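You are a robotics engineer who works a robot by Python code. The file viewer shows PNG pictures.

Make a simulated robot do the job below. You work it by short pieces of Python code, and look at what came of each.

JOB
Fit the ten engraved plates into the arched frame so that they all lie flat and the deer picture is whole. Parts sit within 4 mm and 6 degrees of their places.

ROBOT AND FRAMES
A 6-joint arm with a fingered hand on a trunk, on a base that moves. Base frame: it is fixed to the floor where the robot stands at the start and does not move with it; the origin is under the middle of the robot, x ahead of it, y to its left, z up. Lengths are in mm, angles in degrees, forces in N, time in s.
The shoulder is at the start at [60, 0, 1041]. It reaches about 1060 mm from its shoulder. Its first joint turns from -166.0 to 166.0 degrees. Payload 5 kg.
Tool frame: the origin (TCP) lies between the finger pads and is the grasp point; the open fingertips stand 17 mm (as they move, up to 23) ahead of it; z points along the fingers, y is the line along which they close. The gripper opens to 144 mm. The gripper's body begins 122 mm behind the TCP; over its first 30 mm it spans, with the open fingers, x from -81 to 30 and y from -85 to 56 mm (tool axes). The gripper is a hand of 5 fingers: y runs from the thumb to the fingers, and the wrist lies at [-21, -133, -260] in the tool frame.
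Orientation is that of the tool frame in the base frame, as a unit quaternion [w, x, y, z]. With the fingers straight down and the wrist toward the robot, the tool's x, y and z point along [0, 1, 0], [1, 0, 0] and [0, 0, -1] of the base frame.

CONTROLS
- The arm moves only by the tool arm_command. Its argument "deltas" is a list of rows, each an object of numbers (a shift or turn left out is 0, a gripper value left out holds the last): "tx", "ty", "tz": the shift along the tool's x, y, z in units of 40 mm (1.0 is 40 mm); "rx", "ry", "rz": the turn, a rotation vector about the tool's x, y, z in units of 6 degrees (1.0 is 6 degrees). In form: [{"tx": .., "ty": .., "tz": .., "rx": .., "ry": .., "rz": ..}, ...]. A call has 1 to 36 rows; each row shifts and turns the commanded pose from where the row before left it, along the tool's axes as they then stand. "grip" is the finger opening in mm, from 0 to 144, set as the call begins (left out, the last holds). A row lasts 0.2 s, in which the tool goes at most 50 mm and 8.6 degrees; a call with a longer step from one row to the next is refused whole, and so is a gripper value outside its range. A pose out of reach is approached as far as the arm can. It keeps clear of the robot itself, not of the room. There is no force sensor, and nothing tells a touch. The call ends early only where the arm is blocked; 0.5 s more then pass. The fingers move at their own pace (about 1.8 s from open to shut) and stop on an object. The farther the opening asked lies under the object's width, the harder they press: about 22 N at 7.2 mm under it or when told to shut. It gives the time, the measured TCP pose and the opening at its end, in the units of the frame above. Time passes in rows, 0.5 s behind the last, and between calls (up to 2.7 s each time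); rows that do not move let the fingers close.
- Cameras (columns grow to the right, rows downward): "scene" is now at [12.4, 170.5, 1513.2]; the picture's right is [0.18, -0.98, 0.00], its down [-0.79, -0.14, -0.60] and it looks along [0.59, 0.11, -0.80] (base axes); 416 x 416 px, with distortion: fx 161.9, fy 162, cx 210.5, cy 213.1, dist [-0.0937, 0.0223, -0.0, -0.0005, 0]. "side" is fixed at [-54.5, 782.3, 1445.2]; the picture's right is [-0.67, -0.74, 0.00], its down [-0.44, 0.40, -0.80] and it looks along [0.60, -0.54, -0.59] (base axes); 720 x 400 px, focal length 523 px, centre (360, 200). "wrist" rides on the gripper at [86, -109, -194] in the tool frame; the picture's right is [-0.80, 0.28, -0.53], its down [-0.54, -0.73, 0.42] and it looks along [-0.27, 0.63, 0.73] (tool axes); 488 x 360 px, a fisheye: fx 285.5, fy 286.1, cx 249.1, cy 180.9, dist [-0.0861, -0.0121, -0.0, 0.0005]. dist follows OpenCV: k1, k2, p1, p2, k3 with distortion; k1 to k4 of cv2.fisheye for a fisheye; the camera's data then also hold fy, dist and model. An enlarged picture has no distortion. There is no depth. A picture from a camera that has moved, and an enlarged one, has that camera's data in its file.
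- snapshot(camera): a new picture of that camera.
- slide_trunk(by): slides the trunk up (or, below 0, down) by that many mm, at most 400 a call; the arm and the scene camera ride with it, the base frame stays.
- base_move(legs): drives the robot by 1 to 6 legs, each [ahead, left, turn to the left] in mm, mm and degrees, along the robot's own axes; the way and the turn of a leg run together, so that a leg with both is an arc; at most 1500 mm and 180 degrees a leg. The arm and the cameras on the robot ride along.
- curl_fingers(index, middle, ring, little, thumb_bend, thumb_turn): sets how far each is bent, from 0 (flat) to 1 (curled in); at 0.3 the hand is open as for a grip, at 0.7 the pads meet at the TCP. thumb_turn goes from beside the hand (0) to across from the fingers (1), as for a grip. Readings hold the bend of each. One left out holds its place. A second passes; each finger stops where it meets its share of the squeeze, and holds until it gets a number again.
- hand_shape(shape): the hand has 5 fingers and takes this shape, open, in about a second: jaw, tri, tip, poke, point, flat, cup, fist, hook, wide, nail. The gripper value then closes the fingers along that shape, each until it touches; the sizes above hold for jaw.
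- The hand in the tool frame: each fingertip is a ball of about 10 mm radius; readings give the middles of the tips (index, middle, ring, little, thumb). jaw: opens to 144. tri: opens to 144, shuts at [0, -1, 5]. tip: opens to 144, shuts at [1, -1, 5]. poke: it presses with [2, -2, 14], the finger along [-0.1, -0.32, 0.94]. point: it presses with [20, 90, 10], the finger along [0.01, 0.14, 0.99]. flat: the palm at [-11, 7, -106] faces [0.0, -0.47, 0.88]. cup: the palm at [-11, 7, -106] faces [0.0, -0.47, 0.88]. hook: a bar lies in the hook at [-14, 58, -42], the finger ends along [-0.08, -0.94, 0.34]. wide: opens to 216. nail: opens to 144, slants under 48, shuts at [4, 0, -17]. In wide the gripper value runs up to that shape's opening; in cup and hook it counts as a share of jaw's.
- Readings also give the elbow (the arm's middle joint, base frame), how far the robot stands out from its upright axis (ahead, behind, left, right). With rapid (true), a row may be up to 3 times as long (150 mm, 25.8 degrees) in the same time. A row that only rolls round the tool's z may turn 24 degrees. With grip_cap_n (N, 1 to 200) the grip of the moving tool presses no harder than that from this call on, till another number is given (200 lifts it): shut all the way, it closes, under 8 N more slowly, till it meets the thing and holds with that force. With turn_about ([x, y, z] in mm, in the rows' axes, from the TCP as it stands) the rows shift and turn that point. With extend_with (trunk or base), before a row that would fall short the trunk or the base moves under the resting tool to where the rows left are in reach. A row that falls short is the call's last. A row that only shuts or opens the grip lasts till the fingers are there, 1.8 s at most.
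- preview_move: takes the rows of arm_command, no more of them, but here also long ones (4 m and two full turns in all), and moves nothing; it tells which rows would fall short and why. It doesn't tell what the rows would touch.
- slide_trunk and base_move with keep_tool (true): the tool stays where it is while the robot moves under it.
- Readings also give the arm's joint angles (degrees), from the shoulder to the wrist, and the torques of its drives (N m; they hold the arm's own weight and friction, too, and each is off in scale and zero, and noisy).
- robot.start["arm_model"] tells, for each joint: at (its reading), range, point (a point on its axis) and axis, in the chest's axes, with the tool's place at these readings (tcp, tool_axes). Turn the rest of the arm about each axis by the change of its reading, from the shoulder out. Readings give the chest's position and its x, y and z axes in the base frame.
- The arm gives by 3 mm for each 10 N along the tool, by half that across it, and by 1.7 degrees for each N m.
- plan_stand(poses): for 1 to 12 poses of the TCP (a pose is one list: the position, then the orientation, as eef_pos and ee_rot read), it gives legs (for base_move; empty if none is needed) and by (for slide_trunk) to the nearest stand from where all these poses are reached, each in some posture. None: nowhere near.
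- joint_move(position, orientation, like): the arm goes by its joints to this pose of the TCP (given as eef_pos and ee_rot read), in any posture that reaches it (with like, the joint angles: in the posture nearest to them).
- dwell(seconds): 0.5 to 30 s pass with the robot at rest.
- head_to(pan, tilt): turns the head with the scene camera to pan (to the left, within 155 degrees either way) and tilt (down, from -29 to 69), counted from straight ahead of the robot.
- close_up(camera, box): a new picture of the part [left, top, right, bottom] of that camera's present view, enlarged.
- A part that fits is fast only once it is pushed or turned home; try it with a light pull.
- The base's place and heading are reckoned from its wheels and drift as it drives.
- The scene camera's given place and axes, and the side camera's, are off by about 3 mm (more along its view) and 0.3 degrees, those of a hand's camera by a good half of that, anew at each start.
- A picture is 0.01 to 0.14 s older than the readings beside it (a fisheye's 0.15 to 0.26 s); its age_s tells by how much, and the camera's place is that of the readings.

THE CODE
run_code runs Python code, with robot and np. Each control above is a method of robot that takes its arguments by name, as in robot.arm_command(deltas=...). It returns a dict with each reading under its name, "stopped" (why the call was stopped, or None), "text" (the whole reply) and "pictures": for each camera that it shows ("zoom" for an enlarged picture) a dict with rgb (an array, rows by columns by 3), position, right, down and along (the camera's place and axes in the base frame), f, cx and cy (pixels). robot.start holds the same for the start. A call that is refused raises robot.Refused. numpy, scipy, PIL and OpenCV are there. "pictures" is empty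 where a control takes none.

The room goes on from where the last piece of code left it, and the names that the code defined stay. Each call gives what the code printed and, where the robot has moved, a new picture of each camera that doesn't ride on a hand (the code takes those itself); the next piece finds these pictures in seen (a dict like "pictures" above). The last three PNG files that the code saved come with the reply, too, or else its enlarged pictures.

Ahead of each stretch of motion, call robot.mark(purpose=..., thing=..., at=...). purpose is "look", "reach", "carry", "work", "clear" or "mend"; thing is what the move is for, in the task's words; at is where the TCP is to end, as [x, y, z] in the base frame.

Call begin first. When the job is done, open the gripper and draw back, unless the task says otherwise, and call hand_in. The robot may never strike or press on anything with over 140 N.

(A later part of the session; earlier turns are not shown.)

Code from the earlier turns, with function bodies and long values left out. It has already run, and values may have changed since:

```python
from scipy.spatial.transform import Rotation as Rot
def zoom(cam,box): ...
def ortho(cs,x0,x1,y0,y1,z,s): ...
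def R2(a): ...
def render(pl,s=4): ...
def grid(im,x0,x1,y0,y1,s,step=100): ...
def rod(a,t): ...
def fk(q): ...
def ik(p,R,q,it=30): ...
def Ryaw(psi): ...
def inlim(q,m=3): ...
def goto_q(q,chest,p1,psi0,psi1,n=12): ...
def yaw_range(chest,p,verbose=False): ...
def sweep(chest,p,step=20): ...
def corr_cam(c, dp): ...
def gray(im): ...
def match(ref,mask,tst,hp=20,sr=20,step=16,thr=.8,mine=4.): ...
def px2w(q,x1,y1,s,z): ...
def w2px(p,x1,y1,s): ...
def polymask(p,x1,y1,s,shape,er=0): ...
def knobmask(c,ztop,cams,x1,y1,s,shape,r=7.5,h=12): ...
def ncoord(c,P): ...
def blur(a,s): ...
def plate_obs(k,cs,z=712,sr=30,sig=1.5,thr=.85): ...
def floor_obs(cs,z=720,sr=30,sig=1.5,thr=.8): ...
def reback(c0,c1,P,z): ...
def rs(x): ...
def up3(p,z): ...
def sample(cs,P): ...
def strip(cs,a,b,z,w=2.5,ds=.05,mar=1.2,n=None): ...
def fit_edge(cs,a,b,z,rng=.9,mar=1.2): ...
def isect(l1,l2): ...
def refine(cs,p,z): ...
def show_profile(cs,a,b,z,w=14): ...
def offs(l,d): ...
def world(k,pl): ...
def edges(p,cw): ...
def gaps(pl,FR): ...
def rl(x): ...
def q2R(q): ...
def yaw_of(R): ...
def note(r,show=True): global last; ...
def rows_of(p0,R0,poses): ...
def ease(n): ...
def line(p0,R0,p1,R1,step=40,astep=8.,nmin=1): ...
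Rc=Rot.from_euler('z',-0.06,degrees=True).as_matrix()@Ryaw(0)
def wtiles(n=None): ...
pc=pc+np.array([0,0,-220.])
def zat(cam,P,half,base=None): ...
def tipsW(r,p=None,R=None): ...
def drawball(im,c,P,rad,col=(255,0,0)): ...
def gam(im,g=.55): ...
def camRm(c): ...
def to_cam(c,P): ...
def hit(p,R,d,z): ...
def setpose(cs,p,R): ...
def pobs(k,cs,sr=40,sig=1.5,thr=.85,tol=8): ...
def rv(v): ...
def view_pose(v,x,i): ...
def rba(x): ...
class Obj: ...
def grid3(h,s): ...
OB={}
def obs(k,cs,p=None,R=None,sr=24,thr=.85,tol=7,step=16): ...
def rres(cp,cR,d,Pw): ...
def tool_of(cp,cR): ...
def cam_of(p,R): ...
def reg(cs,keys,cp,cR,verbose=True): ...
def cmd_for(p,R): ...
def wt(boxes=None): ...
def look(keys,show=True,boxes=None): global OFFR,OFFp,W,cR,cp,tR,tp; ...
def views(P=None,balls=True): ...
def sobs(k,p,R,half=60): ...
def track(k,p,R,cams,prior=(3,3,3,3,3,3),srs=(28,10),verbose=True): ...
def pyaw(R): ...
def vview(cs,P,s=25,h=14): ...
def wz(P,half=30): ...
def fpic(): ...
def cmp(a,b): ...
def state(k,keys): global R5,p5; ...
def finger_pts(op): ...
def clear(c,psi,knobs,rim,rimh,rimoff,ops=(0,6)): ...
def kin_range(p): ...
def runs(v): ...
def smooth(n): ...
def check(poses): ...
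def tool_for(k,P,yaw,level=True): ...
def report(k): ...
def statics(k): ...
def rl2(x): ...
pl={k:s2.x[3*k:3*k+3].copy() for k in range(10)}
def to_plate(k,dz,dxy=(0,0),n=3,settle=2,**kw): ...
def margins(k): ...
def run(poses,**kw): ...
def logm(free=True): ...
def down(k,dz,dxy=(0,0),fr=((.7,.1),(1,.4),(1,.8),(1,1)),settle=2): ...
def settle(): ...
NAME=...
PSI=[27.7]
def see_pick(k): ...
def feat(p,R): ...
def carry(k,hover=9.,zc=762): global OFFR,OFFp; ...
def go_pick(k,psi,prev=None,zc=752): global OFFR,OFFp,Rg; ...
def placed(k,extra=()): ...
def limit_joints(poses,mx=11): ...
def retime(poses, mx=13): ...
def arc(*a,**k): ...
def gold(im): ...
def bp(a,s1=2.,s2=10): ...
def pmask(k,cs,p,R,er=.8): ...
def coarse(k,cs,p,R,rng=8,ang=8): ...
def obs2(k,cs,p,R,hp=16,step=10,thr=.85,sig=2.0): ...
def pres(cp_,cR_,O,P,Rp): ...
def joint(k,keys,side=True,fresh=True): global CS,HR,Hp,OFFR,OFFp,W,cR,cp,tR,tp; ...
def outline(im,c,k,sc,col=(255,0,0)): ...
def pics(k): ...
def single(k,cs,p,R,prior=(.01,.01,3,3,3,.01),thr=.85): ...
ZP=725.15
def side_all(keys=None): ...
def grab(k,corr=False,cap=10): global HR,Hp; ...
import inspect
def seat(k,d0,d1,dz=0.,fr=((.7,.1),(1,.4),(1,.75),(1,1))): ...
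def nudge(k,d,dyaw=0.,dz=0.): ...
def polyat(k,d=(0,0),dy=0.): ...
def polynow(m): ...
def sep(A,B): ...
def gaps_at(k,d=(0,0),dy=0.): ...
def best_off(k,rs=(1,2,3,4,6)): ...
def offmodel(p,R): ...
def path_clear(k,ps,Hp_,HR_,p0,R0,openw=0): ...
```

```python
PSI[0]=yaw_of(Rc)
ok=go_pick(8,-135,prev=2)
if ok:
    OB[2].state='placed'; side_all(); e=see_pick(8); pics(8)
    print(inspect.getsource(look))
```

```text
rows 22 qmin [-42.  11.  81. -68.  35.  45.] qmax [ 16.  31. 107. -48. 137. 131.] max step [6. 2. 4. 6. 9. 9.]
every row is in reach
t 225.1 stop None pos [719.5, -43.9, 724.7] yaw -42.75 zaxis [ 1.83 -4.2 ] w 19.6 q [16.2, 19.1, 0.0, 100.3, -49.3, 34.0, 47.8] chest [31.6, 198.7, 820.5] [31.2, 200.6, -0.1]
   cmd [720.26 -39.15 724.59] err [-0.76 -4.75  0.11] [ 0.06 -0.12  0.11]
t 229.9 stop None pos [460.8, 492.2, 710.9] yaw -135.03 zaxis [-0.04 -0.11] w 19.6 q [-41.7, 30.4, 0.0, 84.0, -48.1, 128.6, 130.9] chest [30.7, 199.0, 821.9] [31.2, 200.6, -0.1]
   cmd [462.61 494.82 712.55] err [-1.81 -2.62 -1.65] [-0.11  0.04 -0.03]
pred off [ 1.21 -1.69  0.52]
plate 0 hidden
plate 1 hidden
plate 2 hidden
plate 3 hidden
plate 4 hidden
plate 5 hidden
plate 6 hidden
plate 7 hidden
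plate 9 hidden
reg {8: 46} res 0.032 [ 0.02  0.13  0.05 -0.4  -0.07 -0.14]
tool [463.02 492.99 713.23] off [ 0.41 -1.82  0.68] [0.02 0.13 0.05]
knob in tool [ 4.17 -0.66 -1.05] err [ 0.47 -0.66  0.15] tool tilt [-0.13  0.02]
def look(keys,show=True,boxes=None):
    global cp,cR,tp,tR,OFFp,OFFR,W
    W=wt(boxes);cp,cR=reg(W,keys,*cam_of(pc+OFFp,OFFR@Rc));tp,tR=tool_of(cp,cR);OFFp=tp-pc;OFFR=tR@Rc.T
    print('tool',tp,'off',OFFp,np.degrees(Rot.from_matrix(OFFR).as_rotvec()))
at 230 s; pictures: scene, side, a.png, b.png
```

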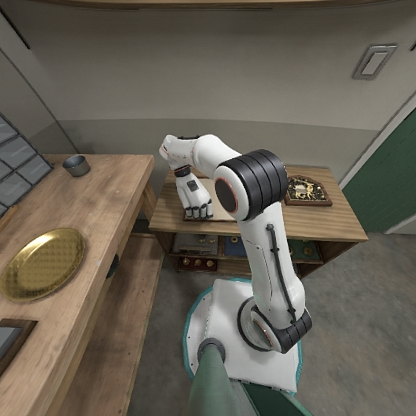

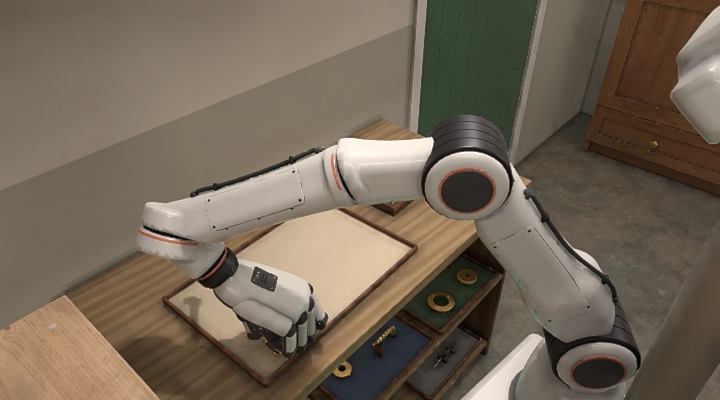

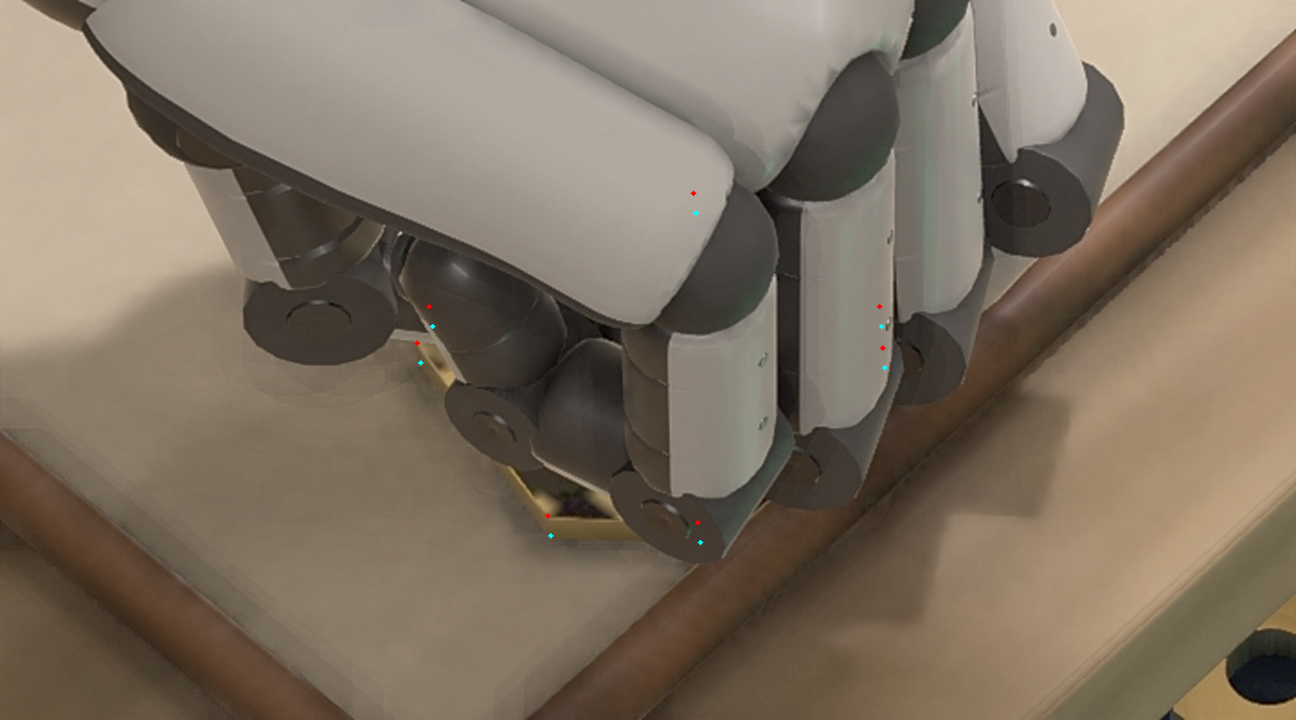

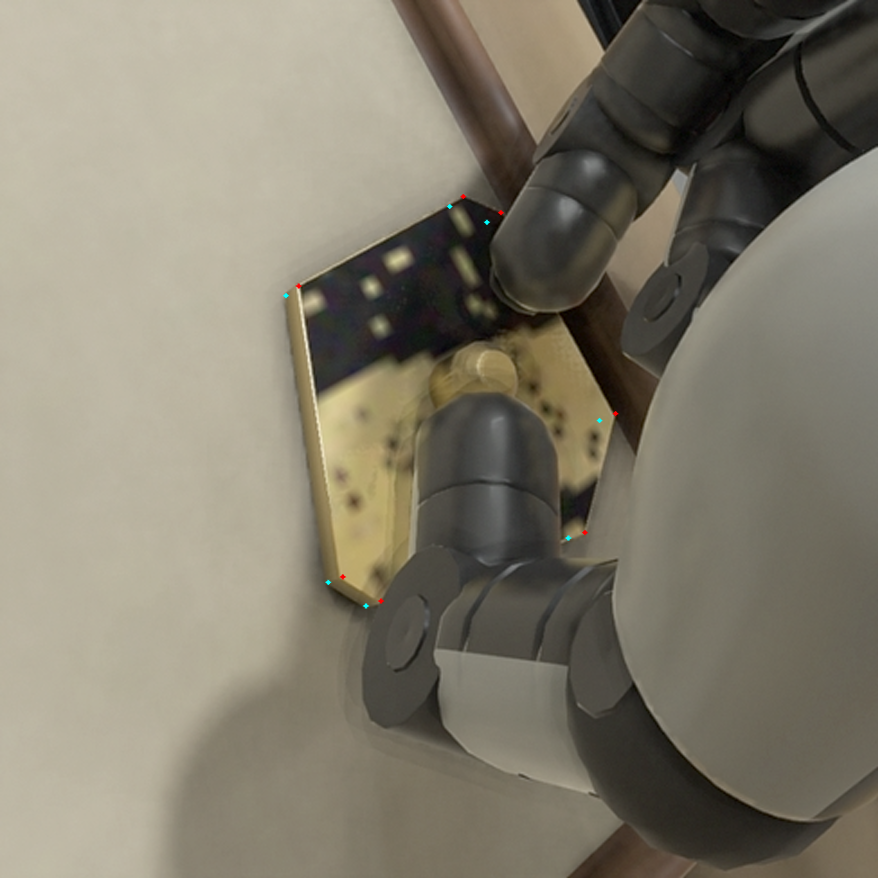

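```python
w=grab(8,corr=False,cap=10); print('width',w)
if 1.0<w<6 and carry(8,11):
    side_all(); joint(8,statics(8)); margins(8); pics(8); best_off(8,(1,2))
```

```text
t 232.5 stop None pos [462.0, 492.2, 713.0] yaw -135.03 zaxis [ 0.11 -0.04] w 3.6 q [-41.7, 30.4, 0.0, 84.0, -48.1, 128.5, 130.9] chest [30.8, 199.0, 821.9] [31.2, 200.6, -0.1]
   cmd [462.61 494.82 712.55] err [-0.61 -2.62  0.45] [-0.04 -0.11 -0.03]
[5.0, 10.9, -16.3] [3.3, -15.4, -17.2]
width 3.6
rows 22 qmin [-42.   7.  81. -65.  34.  31.] qmax [ 14.  31. 109. -35. 137. 130.] max step [ 6.  3.  4.  7.  9. 11.]
every row is in reach
t 237.3 stop None pos [699.3, 11.9, 735.0] yaw -36.51 zaxis [-0.2 -0.1] w 3.5 q [14.4, 14.1, 0.0, 104.1, -36.0, 34.4, 33.1] chest [31.0, 198.1, 821.2] [31.1, 200.6, -0.1]
   cmd [700.38  15.12 734.19] err [-1.08 -3.22  0.81] [ 0.02  0.2  -0.22]
psi -36.28957056144604 pred off [-0.87  0.67  1.22] width 3.5
plate 0 n 291 res 0.023 moved [0. 0.] err [-0.88 -0.74] yaw err 0.08
plate 1 n 406 res 0.028 moved [ 0.02 -0.01] err [-1.18  0.65] yaw err 0.08
plate 2 hidden
plate 3 n 531 res 0.018 moved [-0.01  0.  ] err [0.45 0.12] yaw err 0.02
plate 4 n 518 res 0.035 moved [-0.01 -0.02] err [0.17 0.43] yaw err 0.48
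plate 5 n 695 res 0.024 moved [0. 0.] err [ 0.13 -0.02] yaw err 0.18
plate 6 n 429 res 0.026 moved [-0.    0.02] err [-0.72 -0.78] yaw err 0.78
plate 7 n 291 res 0.037 moved [ 0.02 -0.02] err [ 0.52 -0.51] yaw err -0.05
plate 9 n 281 res 0.022 moved [0. 0.] err [-0.39 -0.68] yaw err 0.05
static {1: 30, 3: 96, 4: 62, 5: 125, 7: 83} coarse 0.27 0.23 (np.float64(1.0), np.float64(0.5), np.float64(0.25)) (np.float64(0.0), np.float64(1.25), np.float64(1.0)) plate w/s 202 241 res 0.052 0.040
off [-2.46 -0.74  1.24] [ 0.11  0.24 -0.02] | in hand [ 4.25 -0.38 -0.64] change [-0.02 -2.8  -0.08  0.08 -0.38  0.11]
plate 8 p [700.13  18.03 736.06] above seat 10.91 xy err [-1.85 -1.13] yaw err 0.06 tilt [1.88 2.16]
gaps {1: [0.27, 0.3], 2: [2.19, 2.0], 3: [4.09, 4.08], 4: [0.29, 0.56], 5: [2.6, 2.72], 6: [-0.26, 0.31], 7: [2.95, 3.22]} corner heights [10.54  9.12 10.04 10.44 12.27 12.37 10.9 ]
1 [ 1.41  0.   -0.5 ] {'w': np.float64(49.73), 1: np.float64(2.29), 2: np.float64(2.13), 3: np.float64(1.86), 4: np.float64(1.43), 5: np.float64(1.64), 6: np.float64(1.54), 7: np.float64(1.41)}
2 [ 1.41  0.   -0.5 ] {'w': np.float64(49.73), 1: np.float64(2.29), 2: np.float64(2.13), 3: np.float64(1.86), 4: np.float64(1.43), 5: np.float64(1.64), 6: np.float64(1.54), 7: np.float64(1.41)}
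at 238 s; pictures: scene, side, a.png, b.png
```

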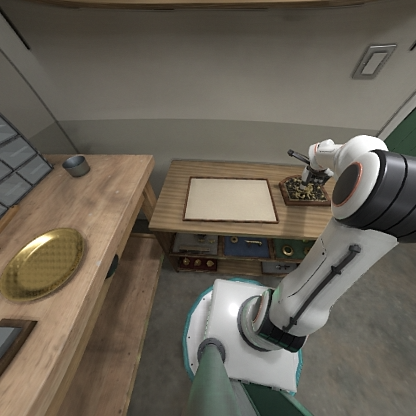

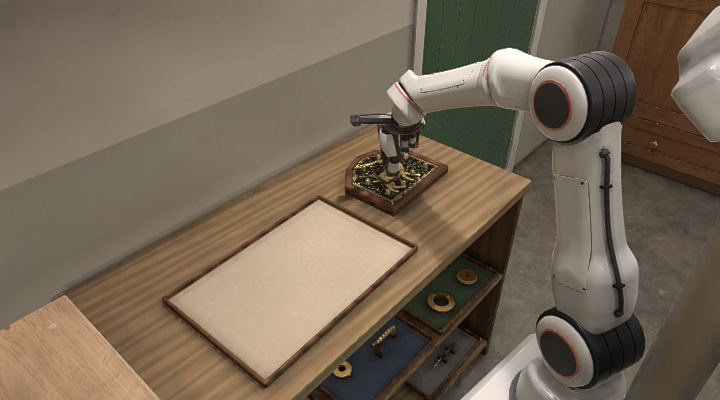

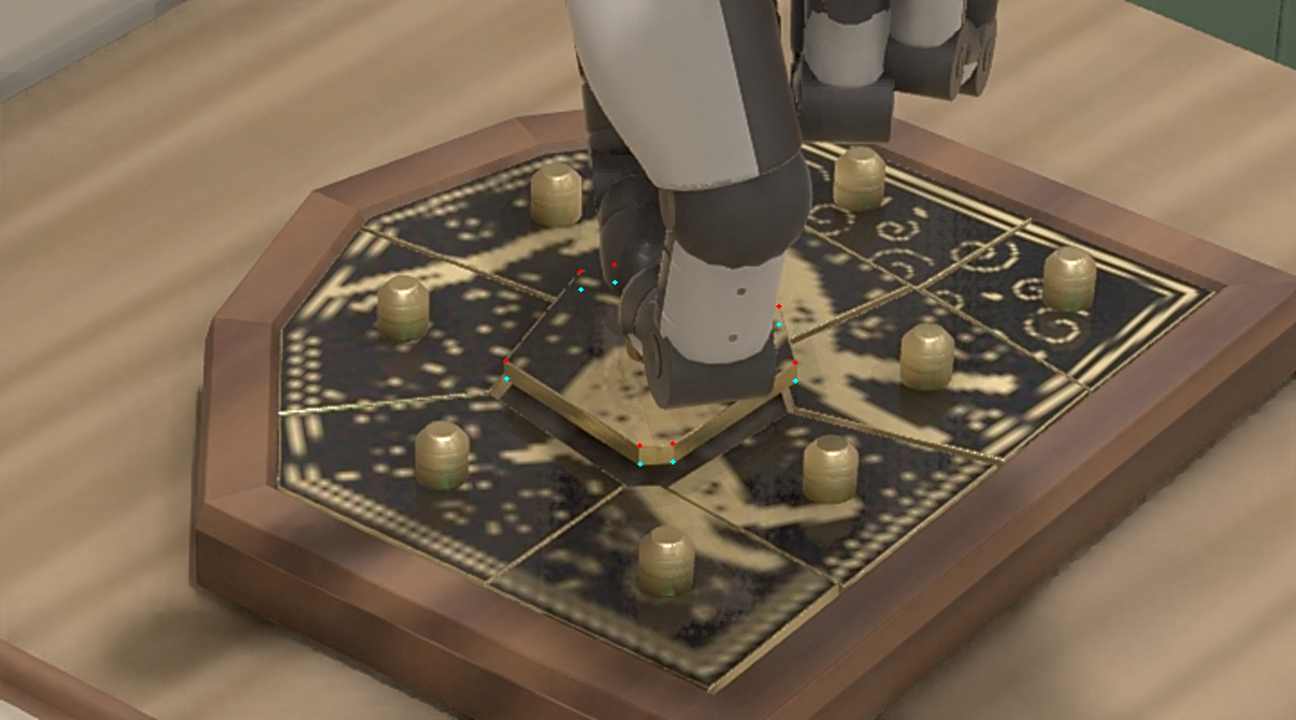

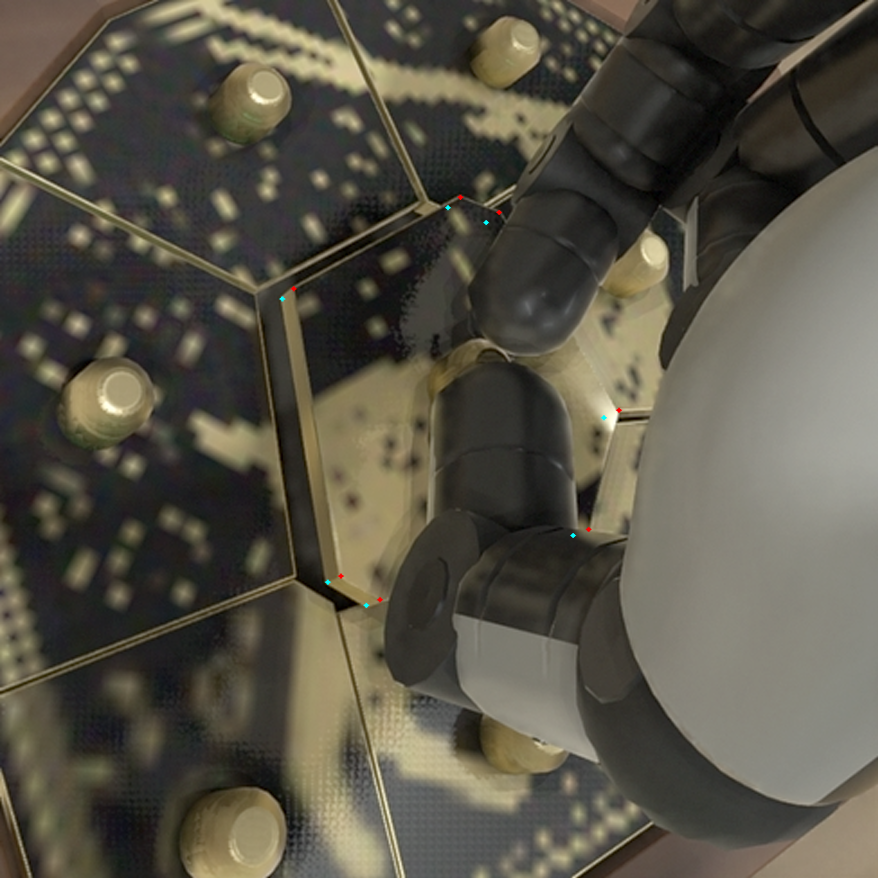

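```python
seat(8,(0,-.5),(0,-.5),dz=6.0,fr=((.6,.3),(1,.75),(1,1)))
joint(8,statics(8)); m=margins(8); print(last['width'],m)
```

```text
t 238.6 stop None pos [701.7, 10.9, 730.8] yaw -36.36 zaxis [1.63 2.11] w 3.5 q [15.6, 14.1, 0.0, 105.1, -31.3, 31.0, 31.7] chest [30.9, 198.1, 821.2] [31.2, 200.6, -0.1]
   cmd [702.25  15.78 729.07] err [-0.55 -4.88  1.73] [ 0.08  0.25 -0.01]
static {1: 31, 3: 96, 4: 57, 5: 125, 7: 70} coarse 0.31 0.26 (np.float64(0.0), np.float64(0.0), np.float64(0.0)) (np.float64(0.0), np.float64(0.75), np.float64(0.25)) plate w/s 206 248 res 0.136 0.087
off [-1.47 -0.21  0.64] [0.16 0.31 0.02] | in hand [ 4.23 -0.12 -0.24] change [-0.05 -0.44 -0.06 -0.02  0.25  0.4 ]
plate 8 p [703.18  19.04 730.15] above seat 5.00 xy err [ 1.19 -0.12] yaw err 0.10 tilt [0.29 0.33]
gaps {1: [3.51, 3.54], 2: [2.3, 2.06], 3: [0.68, 0.66], 4: [2.09, 2.35], 5: [1.28, 1.34], 6: [2.49, 3.04], 7: [0.48, 0.75]} corner heights [4.84 4.62 4.76 4.82 5.1  5.12 4.89]
3.5 0.48
at 239 s; pictures: scene, side, 1748_zoom.png, 1749_zoom.png, 1750_zoom.png
```

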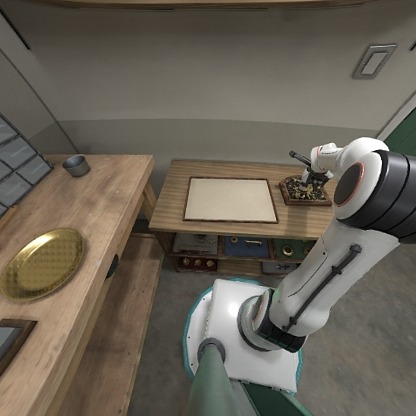

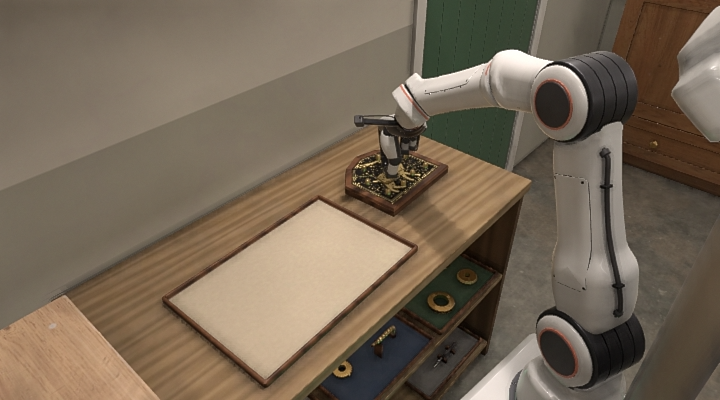

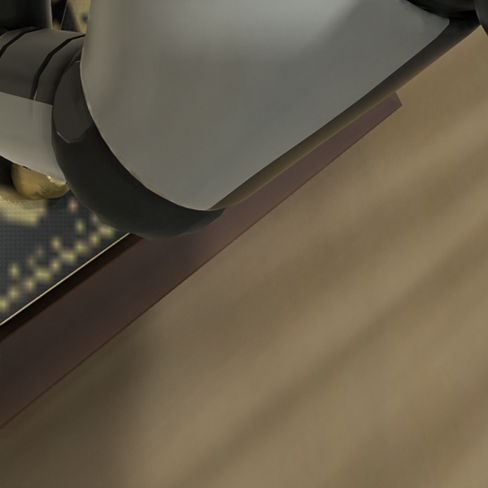

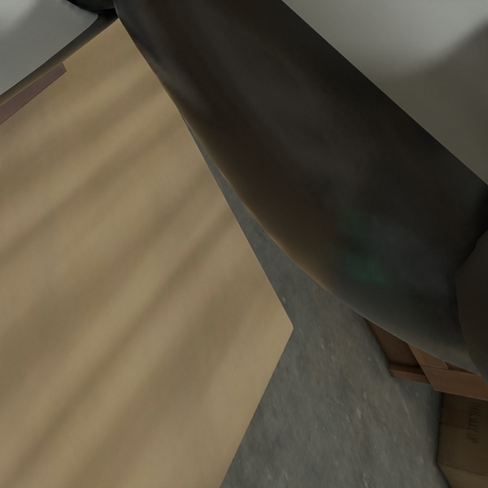

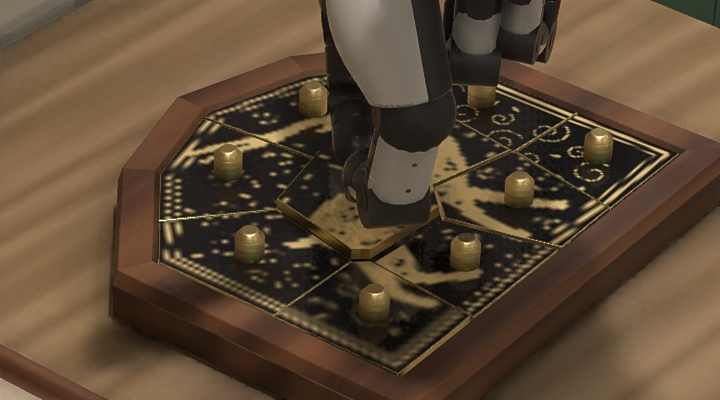

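```python
joint(8,statics(8)); m=margins(8); pics(8)
```

```text
static {1: 31, 3: 96, 4: 57, 5: 125, 7: 69} coarse 0.30 0.25 (np.float64(0.0), np.float64(0.0), np.float64(0.25)) (np.float64(0.0), np.float64(0.25), np.float64(0.0)) plate w/s 202 246 res 0.143 0.079
off [-1.47 -0.21  0.64] [0.16 0.31 0.03] | in hand [ 4.24 -0.12 -0.26] change [ 0.   -0.07  0.01  0.01  0.   -0.02]
plate 8 p [703.18  19.05 730.17] above seat 5.02 xy err [ 1.2  -0.11] yaw err 0.09 tilt [0.33 0.38]
gaps {1: [3.51, 3.55], 2: [2.3, 2.07], 3: [0.67, 0.66], 4: [2.09, 2.35], 5: [1.26, 1.34], 6: [2.49, 3.05], 7: [0.48, 0.75]} corner heights [4.85 4.6  4.76 4.83 5.16 5.18 4.92]
at 239 s; pictures: a.png, b.png
```

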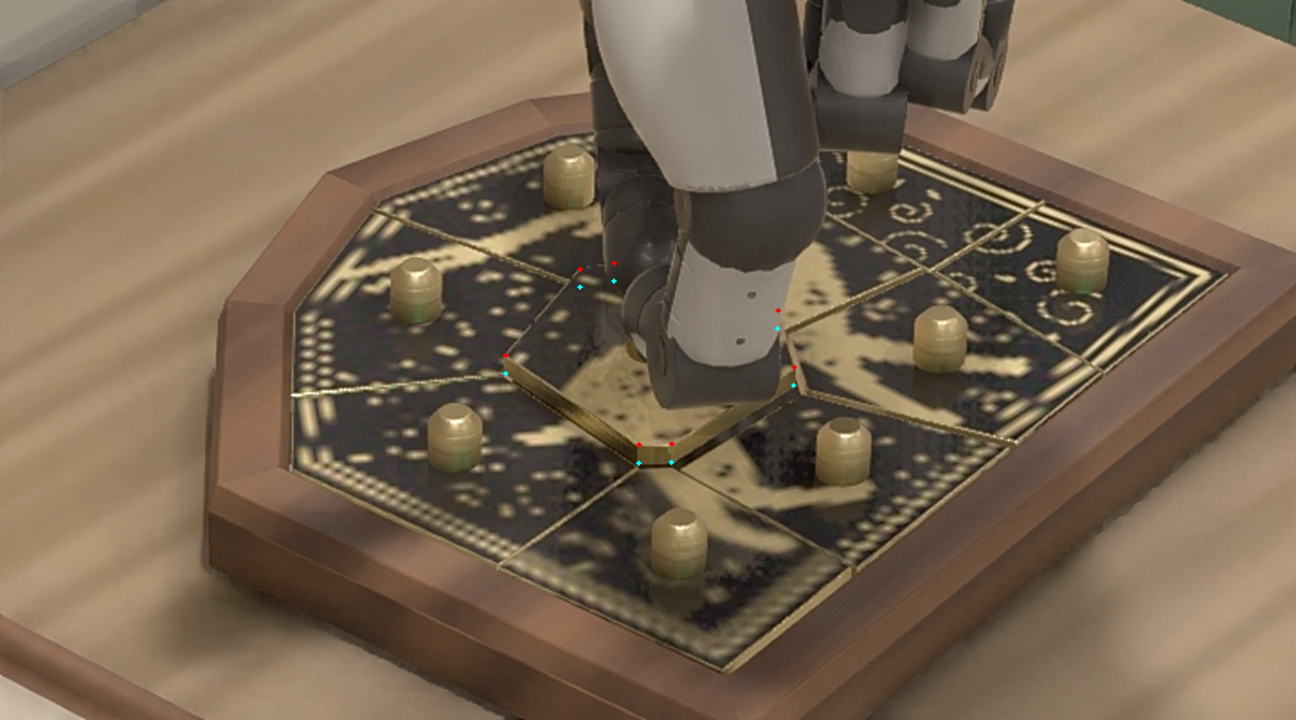

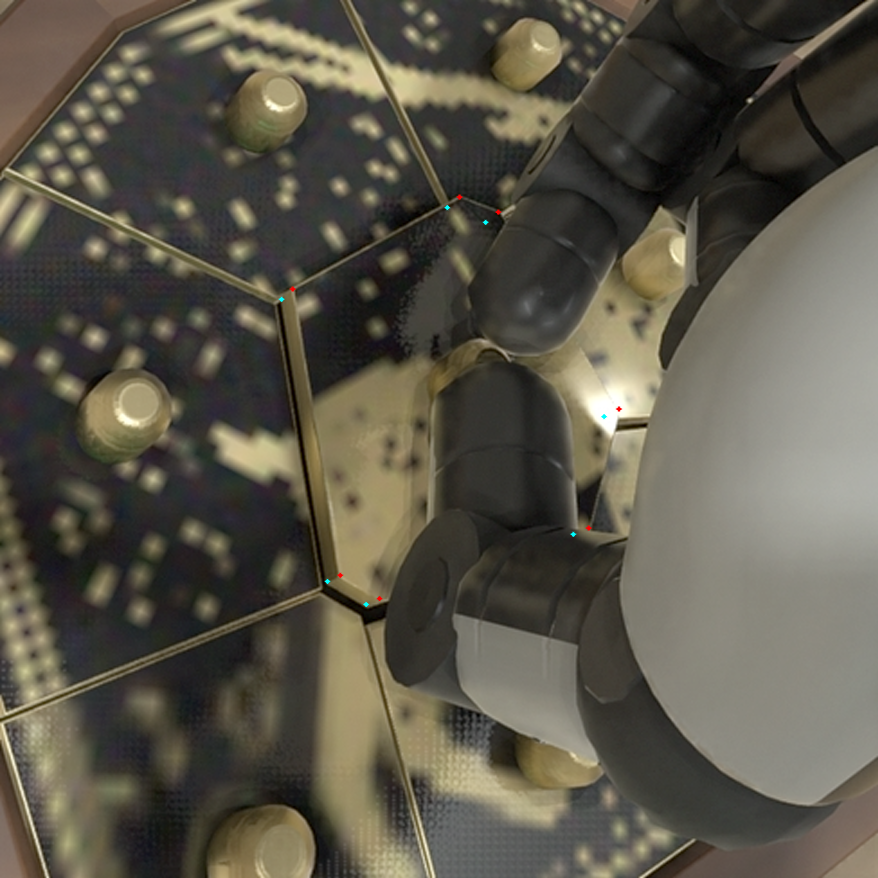

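```python
seat(8,(0.05,-.45),(0.05,-.45),dz=2.2,fr=((1,0),(1,.35),(1,1)))
joint(8,statics(8)); m=margins(8); print(last['width'],m); pics(8)
```

```text
t 240.0 stop None pos [701.4, 12.4, 727.2] yaw -36.52 zaxis [2.19 2.26] w 3.6 q [15.8, 14.1, 0.0, 105.8, -31.4, 29.8, 32.6] chest [30.9, 198.1, 821.2] [31.1, 200.6, -0.1]
   cmd [701.1   15.45 726.21] err [ 0.3  -3.05  0.99] [-0.15  0.02 -0.08]
static {1: 31, 3: 97, 4: 58, 5: 125, 7: 74} coarse 0.29 0.20 (np.float64(-1.0), np.float64(-0.25), np.float64(0.0)) (np.float64(-2.0), np.float64(-0.25), np.float64(0.0)) plate w/s 210 268 res 0.060 0.063
off [-0.52 -0.9   0.7 ] [-0.16  0.18  0.12] | in hand [ 4.3  -0.26 -0.72] change [-2.11  0.43 -0.23  0.06 -0.13 -0.47]
plate 8 p [702.89  18.13 727.86] above seat 2.71 xy err [ 0.91 -1.03] yaw err 0.20 tilt [-2.1   1.23]
gaps {1: [3.4, 3.37], 2: [1.46, 1.12], 3: [1.14, 1.07], 4: [2.66, 2.91], 5: [2.33, 2.29], 6: [1.65, 2.17], 7: [0.21, 0.46]} corner heights [1.04 2.78 4.12 4.15 2.99 1.99 0.99]
3.6 0.21
at 241 s; pictures: scene, side, a.png, b.png
```

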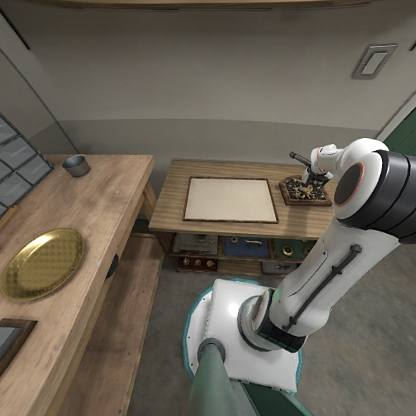

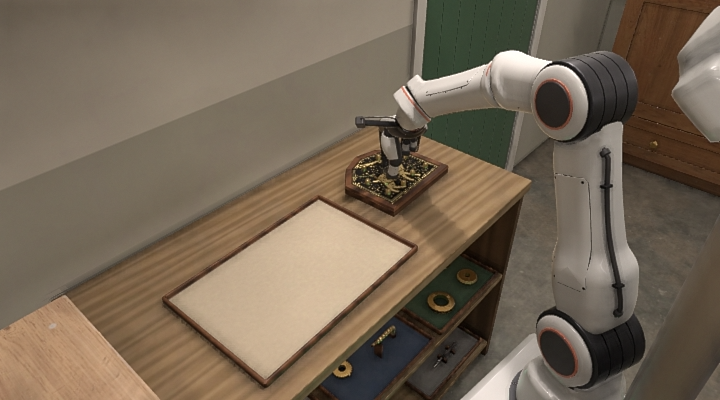

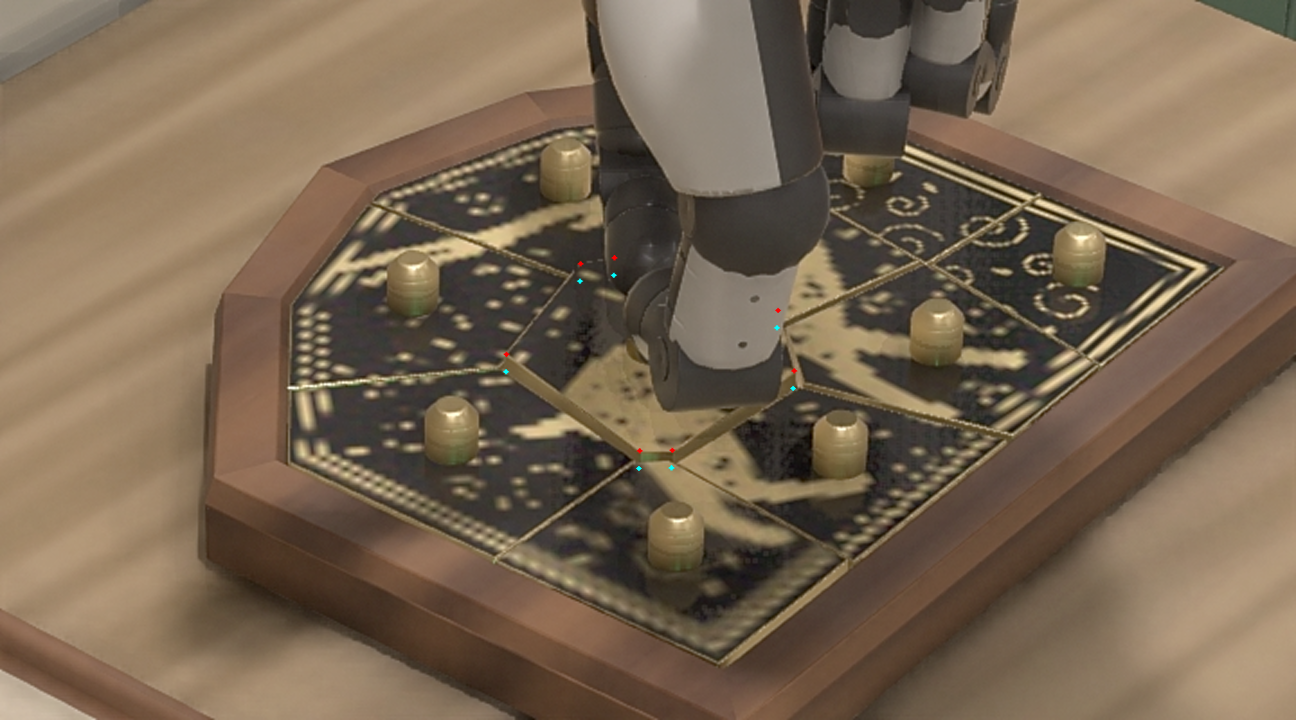

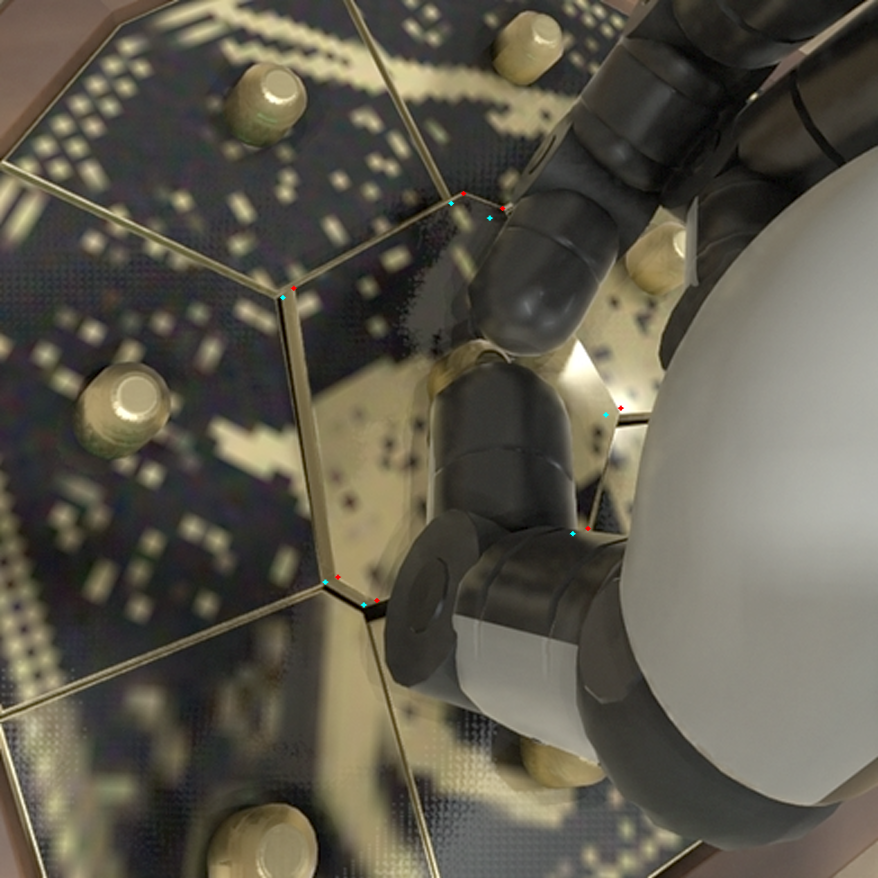

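```python
d=np.array([-1.1,.8,0]);robot.mark(purpose='carry',thing=NAME[8],at=[float(v) for v in pc+d-[0,0,2.8]])
run([(pc+d-[0,0,.2],Rc),(pc+d-[0,0,1.6],Rc),(pc+d-[0,0,2.8],Rc)]);settle()
side_all();joint(8,statics(8)); m=margins(8); print(last['width'],m); pics(8)
```

```text
t 241.3 stop None pos [699.8, 12.5, 723.8] yaw -36.52 zaxis [2.14 2.11] w 3.5 q [15.6, 14.0, 0.0, 106.3, -31.8, 29.3, 33.3] chest [31.0, 198.1, 821.2] [31.2, 200.6, -0.1]
   cmd [700.    16.25 723.41] err [-0.2  -3.75  0.39] [-0.3   0.08 -0.09]
plate 0 n 291 res 0.023 moved [ 0. -0.] err [-0.88 -0.74] yaw err 0.08
plate 1 n 396 res 0.025 moved [-0.01 -0.01] err [-1.19  0.65] yaw err 0.06
plate 2 hidden
plate 3 n 563 res 0.016 moved [-0. -0.] err [0.45 0.12] yaw err 0.01
plate 4 n 517 res 0.055 moved [-0.13  0.18] err [0.05 0.61] yaw err 0.47
plate 5 n 705 res 0.023 moved [ 0. -0.] err [ 0.13 -0.02] yaw err 0.17
plate 6 n 455 res 0.031 moved [-0.   -0.03] err [-0.72 -0.81] yaw err 0.81
plate 7 n 274 res 0.026 moved [ 0.01 -0.01] err [ 0.53 -0.52] yaw err -0.01
plate 9 n 266 res 0.023 moved [ 0.01 -0.01] err [-0.39 -0.69] yaw err -0.01
static {1: 25, 3: 97, 4: 56, 5: 125, 7: 69} coarse 0.29 0.19 (np.float64(1.0), np.float64(0.25), np.float64(0.0)) (np.float64(1.0), np.float64(0.5), np.float64(0.25)) plate w/s 204 244 res 0.062 0.053
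off [-0.81 -0.2   0.9 ] [-0.16  0.21  0.13] | in hand [ 4.19 -0.29 -0.59] change [ 2.46 -0.26  0.03 -0.11 -0.03  0.14]
plate 8 p [701.41  19.58 725.12] above seat -0.03 xy err [-0.57  0.42] yaw err 0.32 tilt [ 0.06 -0.02]
gaps {1: [1.88, 1.74], 2: [3.49, 3.09], 3: [2.16, 1.98], 4: [0.57, 0.8], 5: [0.91, 0.79], 6: [2.01, 2.49], 7: [2.33, 2.57]} corner heights [-0.12 -0.17 -0.2  -0.2  -0.16 -0.14 -0.11]
3.5 0.57
at 242 s; pictures: scene, side, a.png, b.png
```

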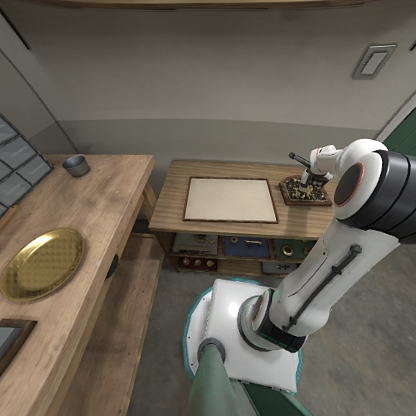

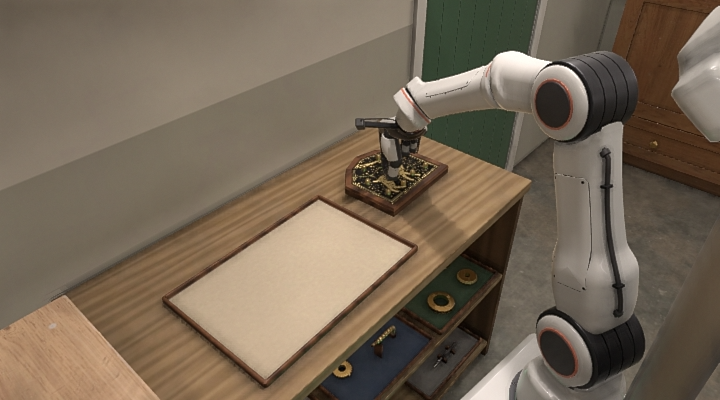

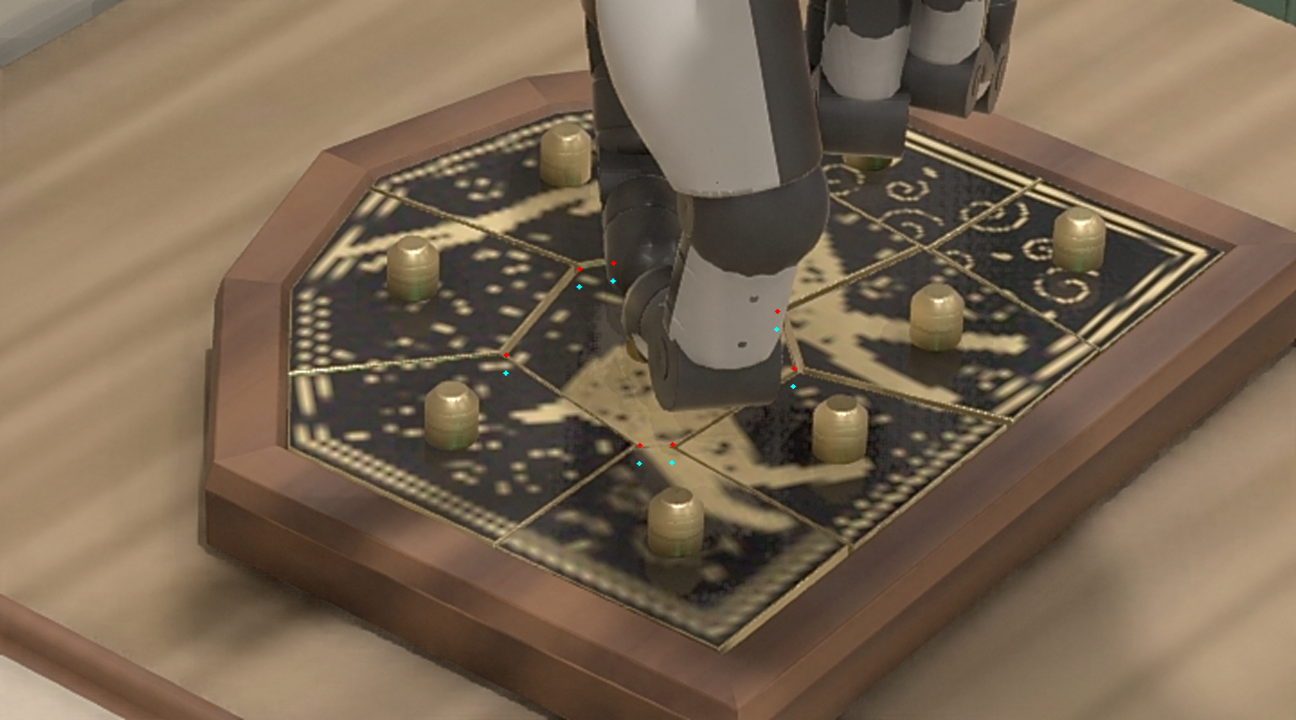

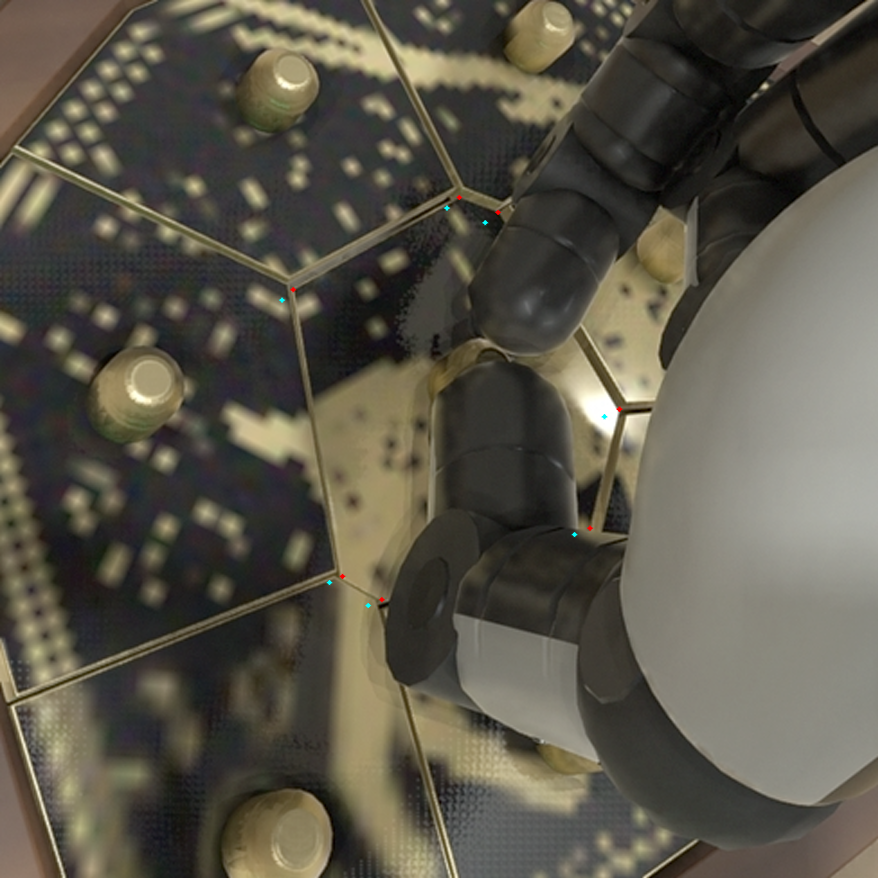

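```python
Rf=Ryaw(-30);pf=np.array([640.,-20.,880.])
from scipy.spatial.transform import Slerp
sl=Slerp([0,1],Rot.from_matrix([Rc,Rf]))
p0=pc.copy();ps=[(p0+[0,0,7],Rc),(p0+[0,0,24],Rc)]
for s,u in ((.08,.33),(.3,.55),(.6,.76),(.87,.92),(1,1)):
    ps.append((p0+(pf-p0)*np.array([s,s,u]),sl(s).as_matrix()))
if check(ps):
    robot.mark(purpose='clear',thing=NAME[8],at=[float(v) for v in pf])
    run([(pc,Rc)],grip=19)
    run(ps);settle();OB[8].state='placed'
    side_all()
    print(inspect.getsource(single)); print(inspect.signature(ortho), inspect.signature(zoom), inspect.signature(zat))
```

```text
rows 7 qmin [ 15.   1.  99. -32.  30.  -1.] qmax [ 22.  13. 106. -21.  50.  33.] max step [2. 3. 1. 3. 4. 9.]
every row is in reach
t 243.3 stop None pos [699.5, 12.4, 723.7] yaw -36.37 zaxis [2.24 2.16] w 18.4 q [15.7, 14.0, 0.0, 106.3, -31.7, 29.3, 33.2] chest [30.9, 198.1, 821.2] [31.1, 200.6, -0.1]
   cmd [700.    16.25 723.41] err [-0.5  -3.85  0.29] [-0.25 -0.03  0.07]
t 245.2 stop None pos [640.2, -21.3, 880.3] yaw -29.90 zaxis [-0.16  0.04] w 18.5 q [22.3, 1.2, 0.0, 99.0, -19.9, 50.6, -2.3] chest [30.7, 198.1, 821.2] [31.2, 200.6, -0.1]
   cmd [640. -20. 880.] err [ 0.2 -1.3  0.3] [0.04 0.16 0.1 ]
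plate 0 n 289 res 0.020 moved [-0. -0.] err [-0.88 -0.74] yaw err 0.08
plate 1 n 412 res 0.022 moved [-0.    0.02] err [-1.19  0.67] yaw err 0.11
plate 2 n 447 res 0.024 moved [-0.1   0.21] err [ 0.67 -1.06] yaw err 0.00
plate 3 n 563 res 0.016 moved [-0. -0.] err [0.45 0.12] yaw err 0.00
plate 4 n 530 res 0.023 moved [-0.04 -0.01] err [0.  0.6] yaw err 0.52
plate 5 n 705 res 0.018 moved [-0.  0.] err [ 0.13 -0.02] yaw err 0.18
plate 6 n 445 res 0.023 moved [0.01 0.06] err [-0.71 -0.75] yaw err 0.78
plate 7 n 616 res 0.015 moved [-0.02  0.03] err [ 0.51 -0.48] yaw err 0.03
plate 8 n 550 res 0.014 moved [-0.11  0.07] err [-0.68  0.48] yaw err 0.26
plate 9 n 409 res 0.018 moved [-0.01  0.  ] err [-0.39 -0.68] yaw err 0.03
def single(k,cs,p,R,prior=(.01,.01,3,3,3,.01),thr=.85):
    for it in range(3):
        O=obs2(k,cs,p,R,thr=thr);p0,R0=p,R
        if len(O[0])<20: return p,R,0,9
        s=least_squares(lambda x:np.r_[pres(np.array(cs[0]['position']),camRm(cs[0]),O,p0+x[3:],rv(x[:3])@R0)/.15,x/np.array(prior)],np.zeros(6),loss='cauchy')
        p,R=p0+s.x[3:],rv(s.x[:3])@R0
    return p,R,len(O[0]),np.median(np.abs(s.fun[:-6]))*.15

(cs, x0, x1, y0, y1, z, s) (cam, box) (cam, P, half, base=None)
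at 246 s; pictures: scene, side, 1835_zoom.png, 1836_zoom.png, 1837_zoom.png
```

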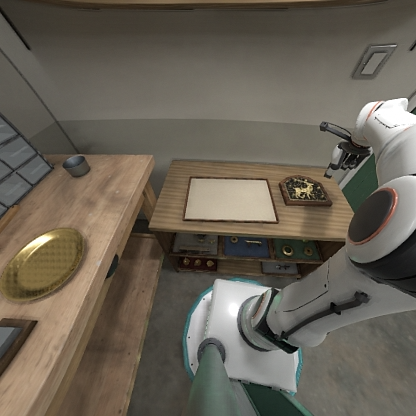

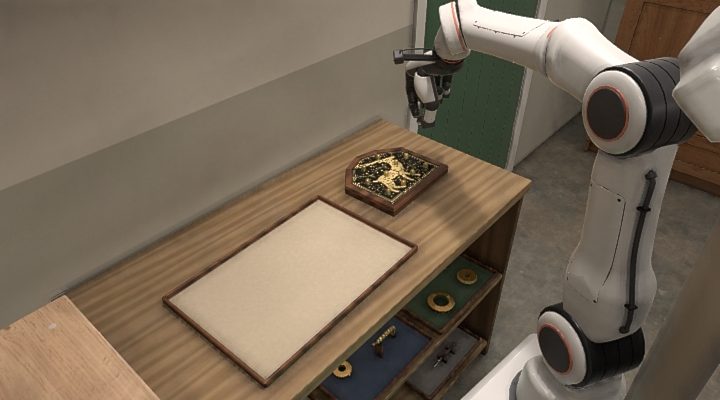

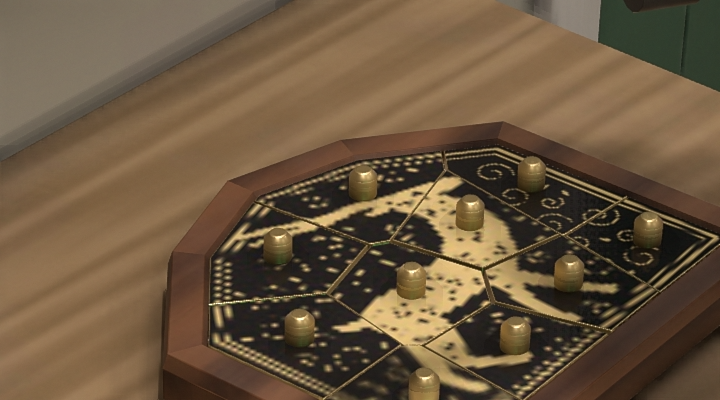

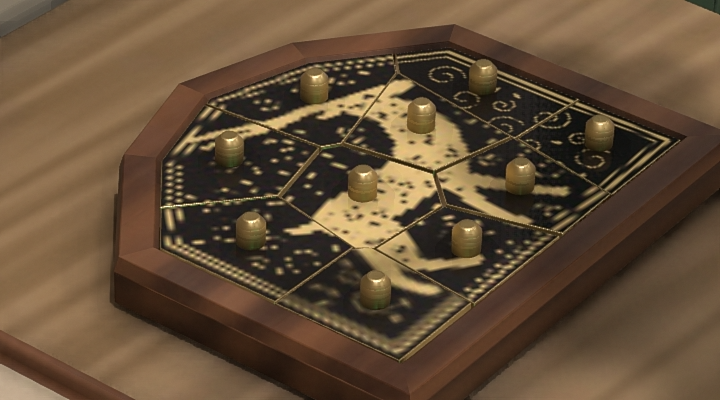

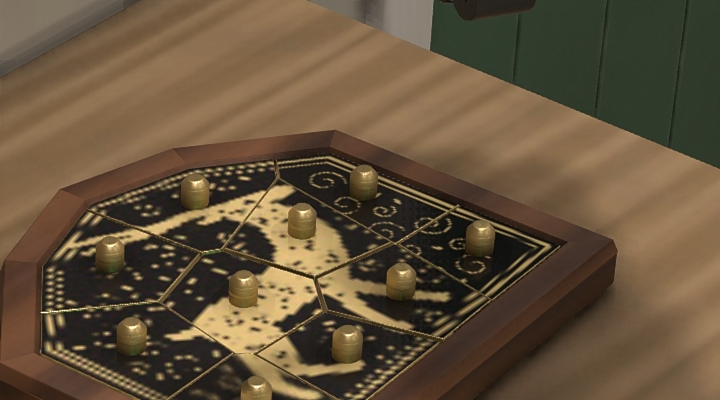

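```python
for k in range(10):
    o=OB[k];cs=sobs(k,o.p,None)
    p,R,n,e=single(k,cs,o.p.copy(),o.R.copy(),prior=(5,5,3,3,3,.01))
    print(k,NAME[k],'tilt',np.round(np.degrees(R[:2,2]),2),'n',n,'res %.3f'%e,'dist %.2f'%np.linalg.norm(o.p[:2]-pl[k][1:]))
cs=[]
for P in ([660,-60,ZP],[650,50,ZP],[745,-40,ZP],[740,55,ZP]):
    c=sobs(8,np.array(P,float),None); cs+=list(c)
im=ortho(cs,590,820,-130,130,ZP,4)
print(type(im),getattr(im,'shape',None))
from PIL import Image
Image.fromarray(np.clip(im,0,255).astype(np.uint8)).save('final_ortho.png')
w=robot.snapshot(camera='wrist')['pictures']['wrist']['rgb']; Image.fromarray(w).resize((976,720)).save('final_wrist.png')
```

```text
0 lower right corner plate tilt [ 0.03 -0.1 ] n 289 res 0.017 dist 1.15
1 plate with the second hind leg tilt [-0.01 -0.1 ] n 412 res 0.022 dist 1.36
2 plate with the neck tilt [-0.01 -0.07] n 443 res 0.027 dist 1.26
3 plate with the antler tips tilt [ 0.04 -0.06] n 563 res 0.017 dist 0.46
4 lower left corner plate tilt [ 0.03 -0.12] n 528 res 0.023 dist 0.60
5 plate with the tail tilt [ 0.03 -0.02] n 705 res 0.017 dist 0.13
6 plate with the forelegs tilt [ 0.02 -0.03] n 443 res 0.024 dist 1.03
7 plate with the head tilt [-0.  -0.1] n 616 res 0.015 dist 0.70
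8 plate with the body tilt [ 0.05 -0.07] n 552 res 0.015 dist 0.84
9 right shoulder plate tilt [ 0.   -0.13] n 409 res 0.017 dist 0.79
<class 'numpy.ndarray'> (920, 1040, 3)
at 246 s; pictures: final_ortho.png, final_wrist.png
```

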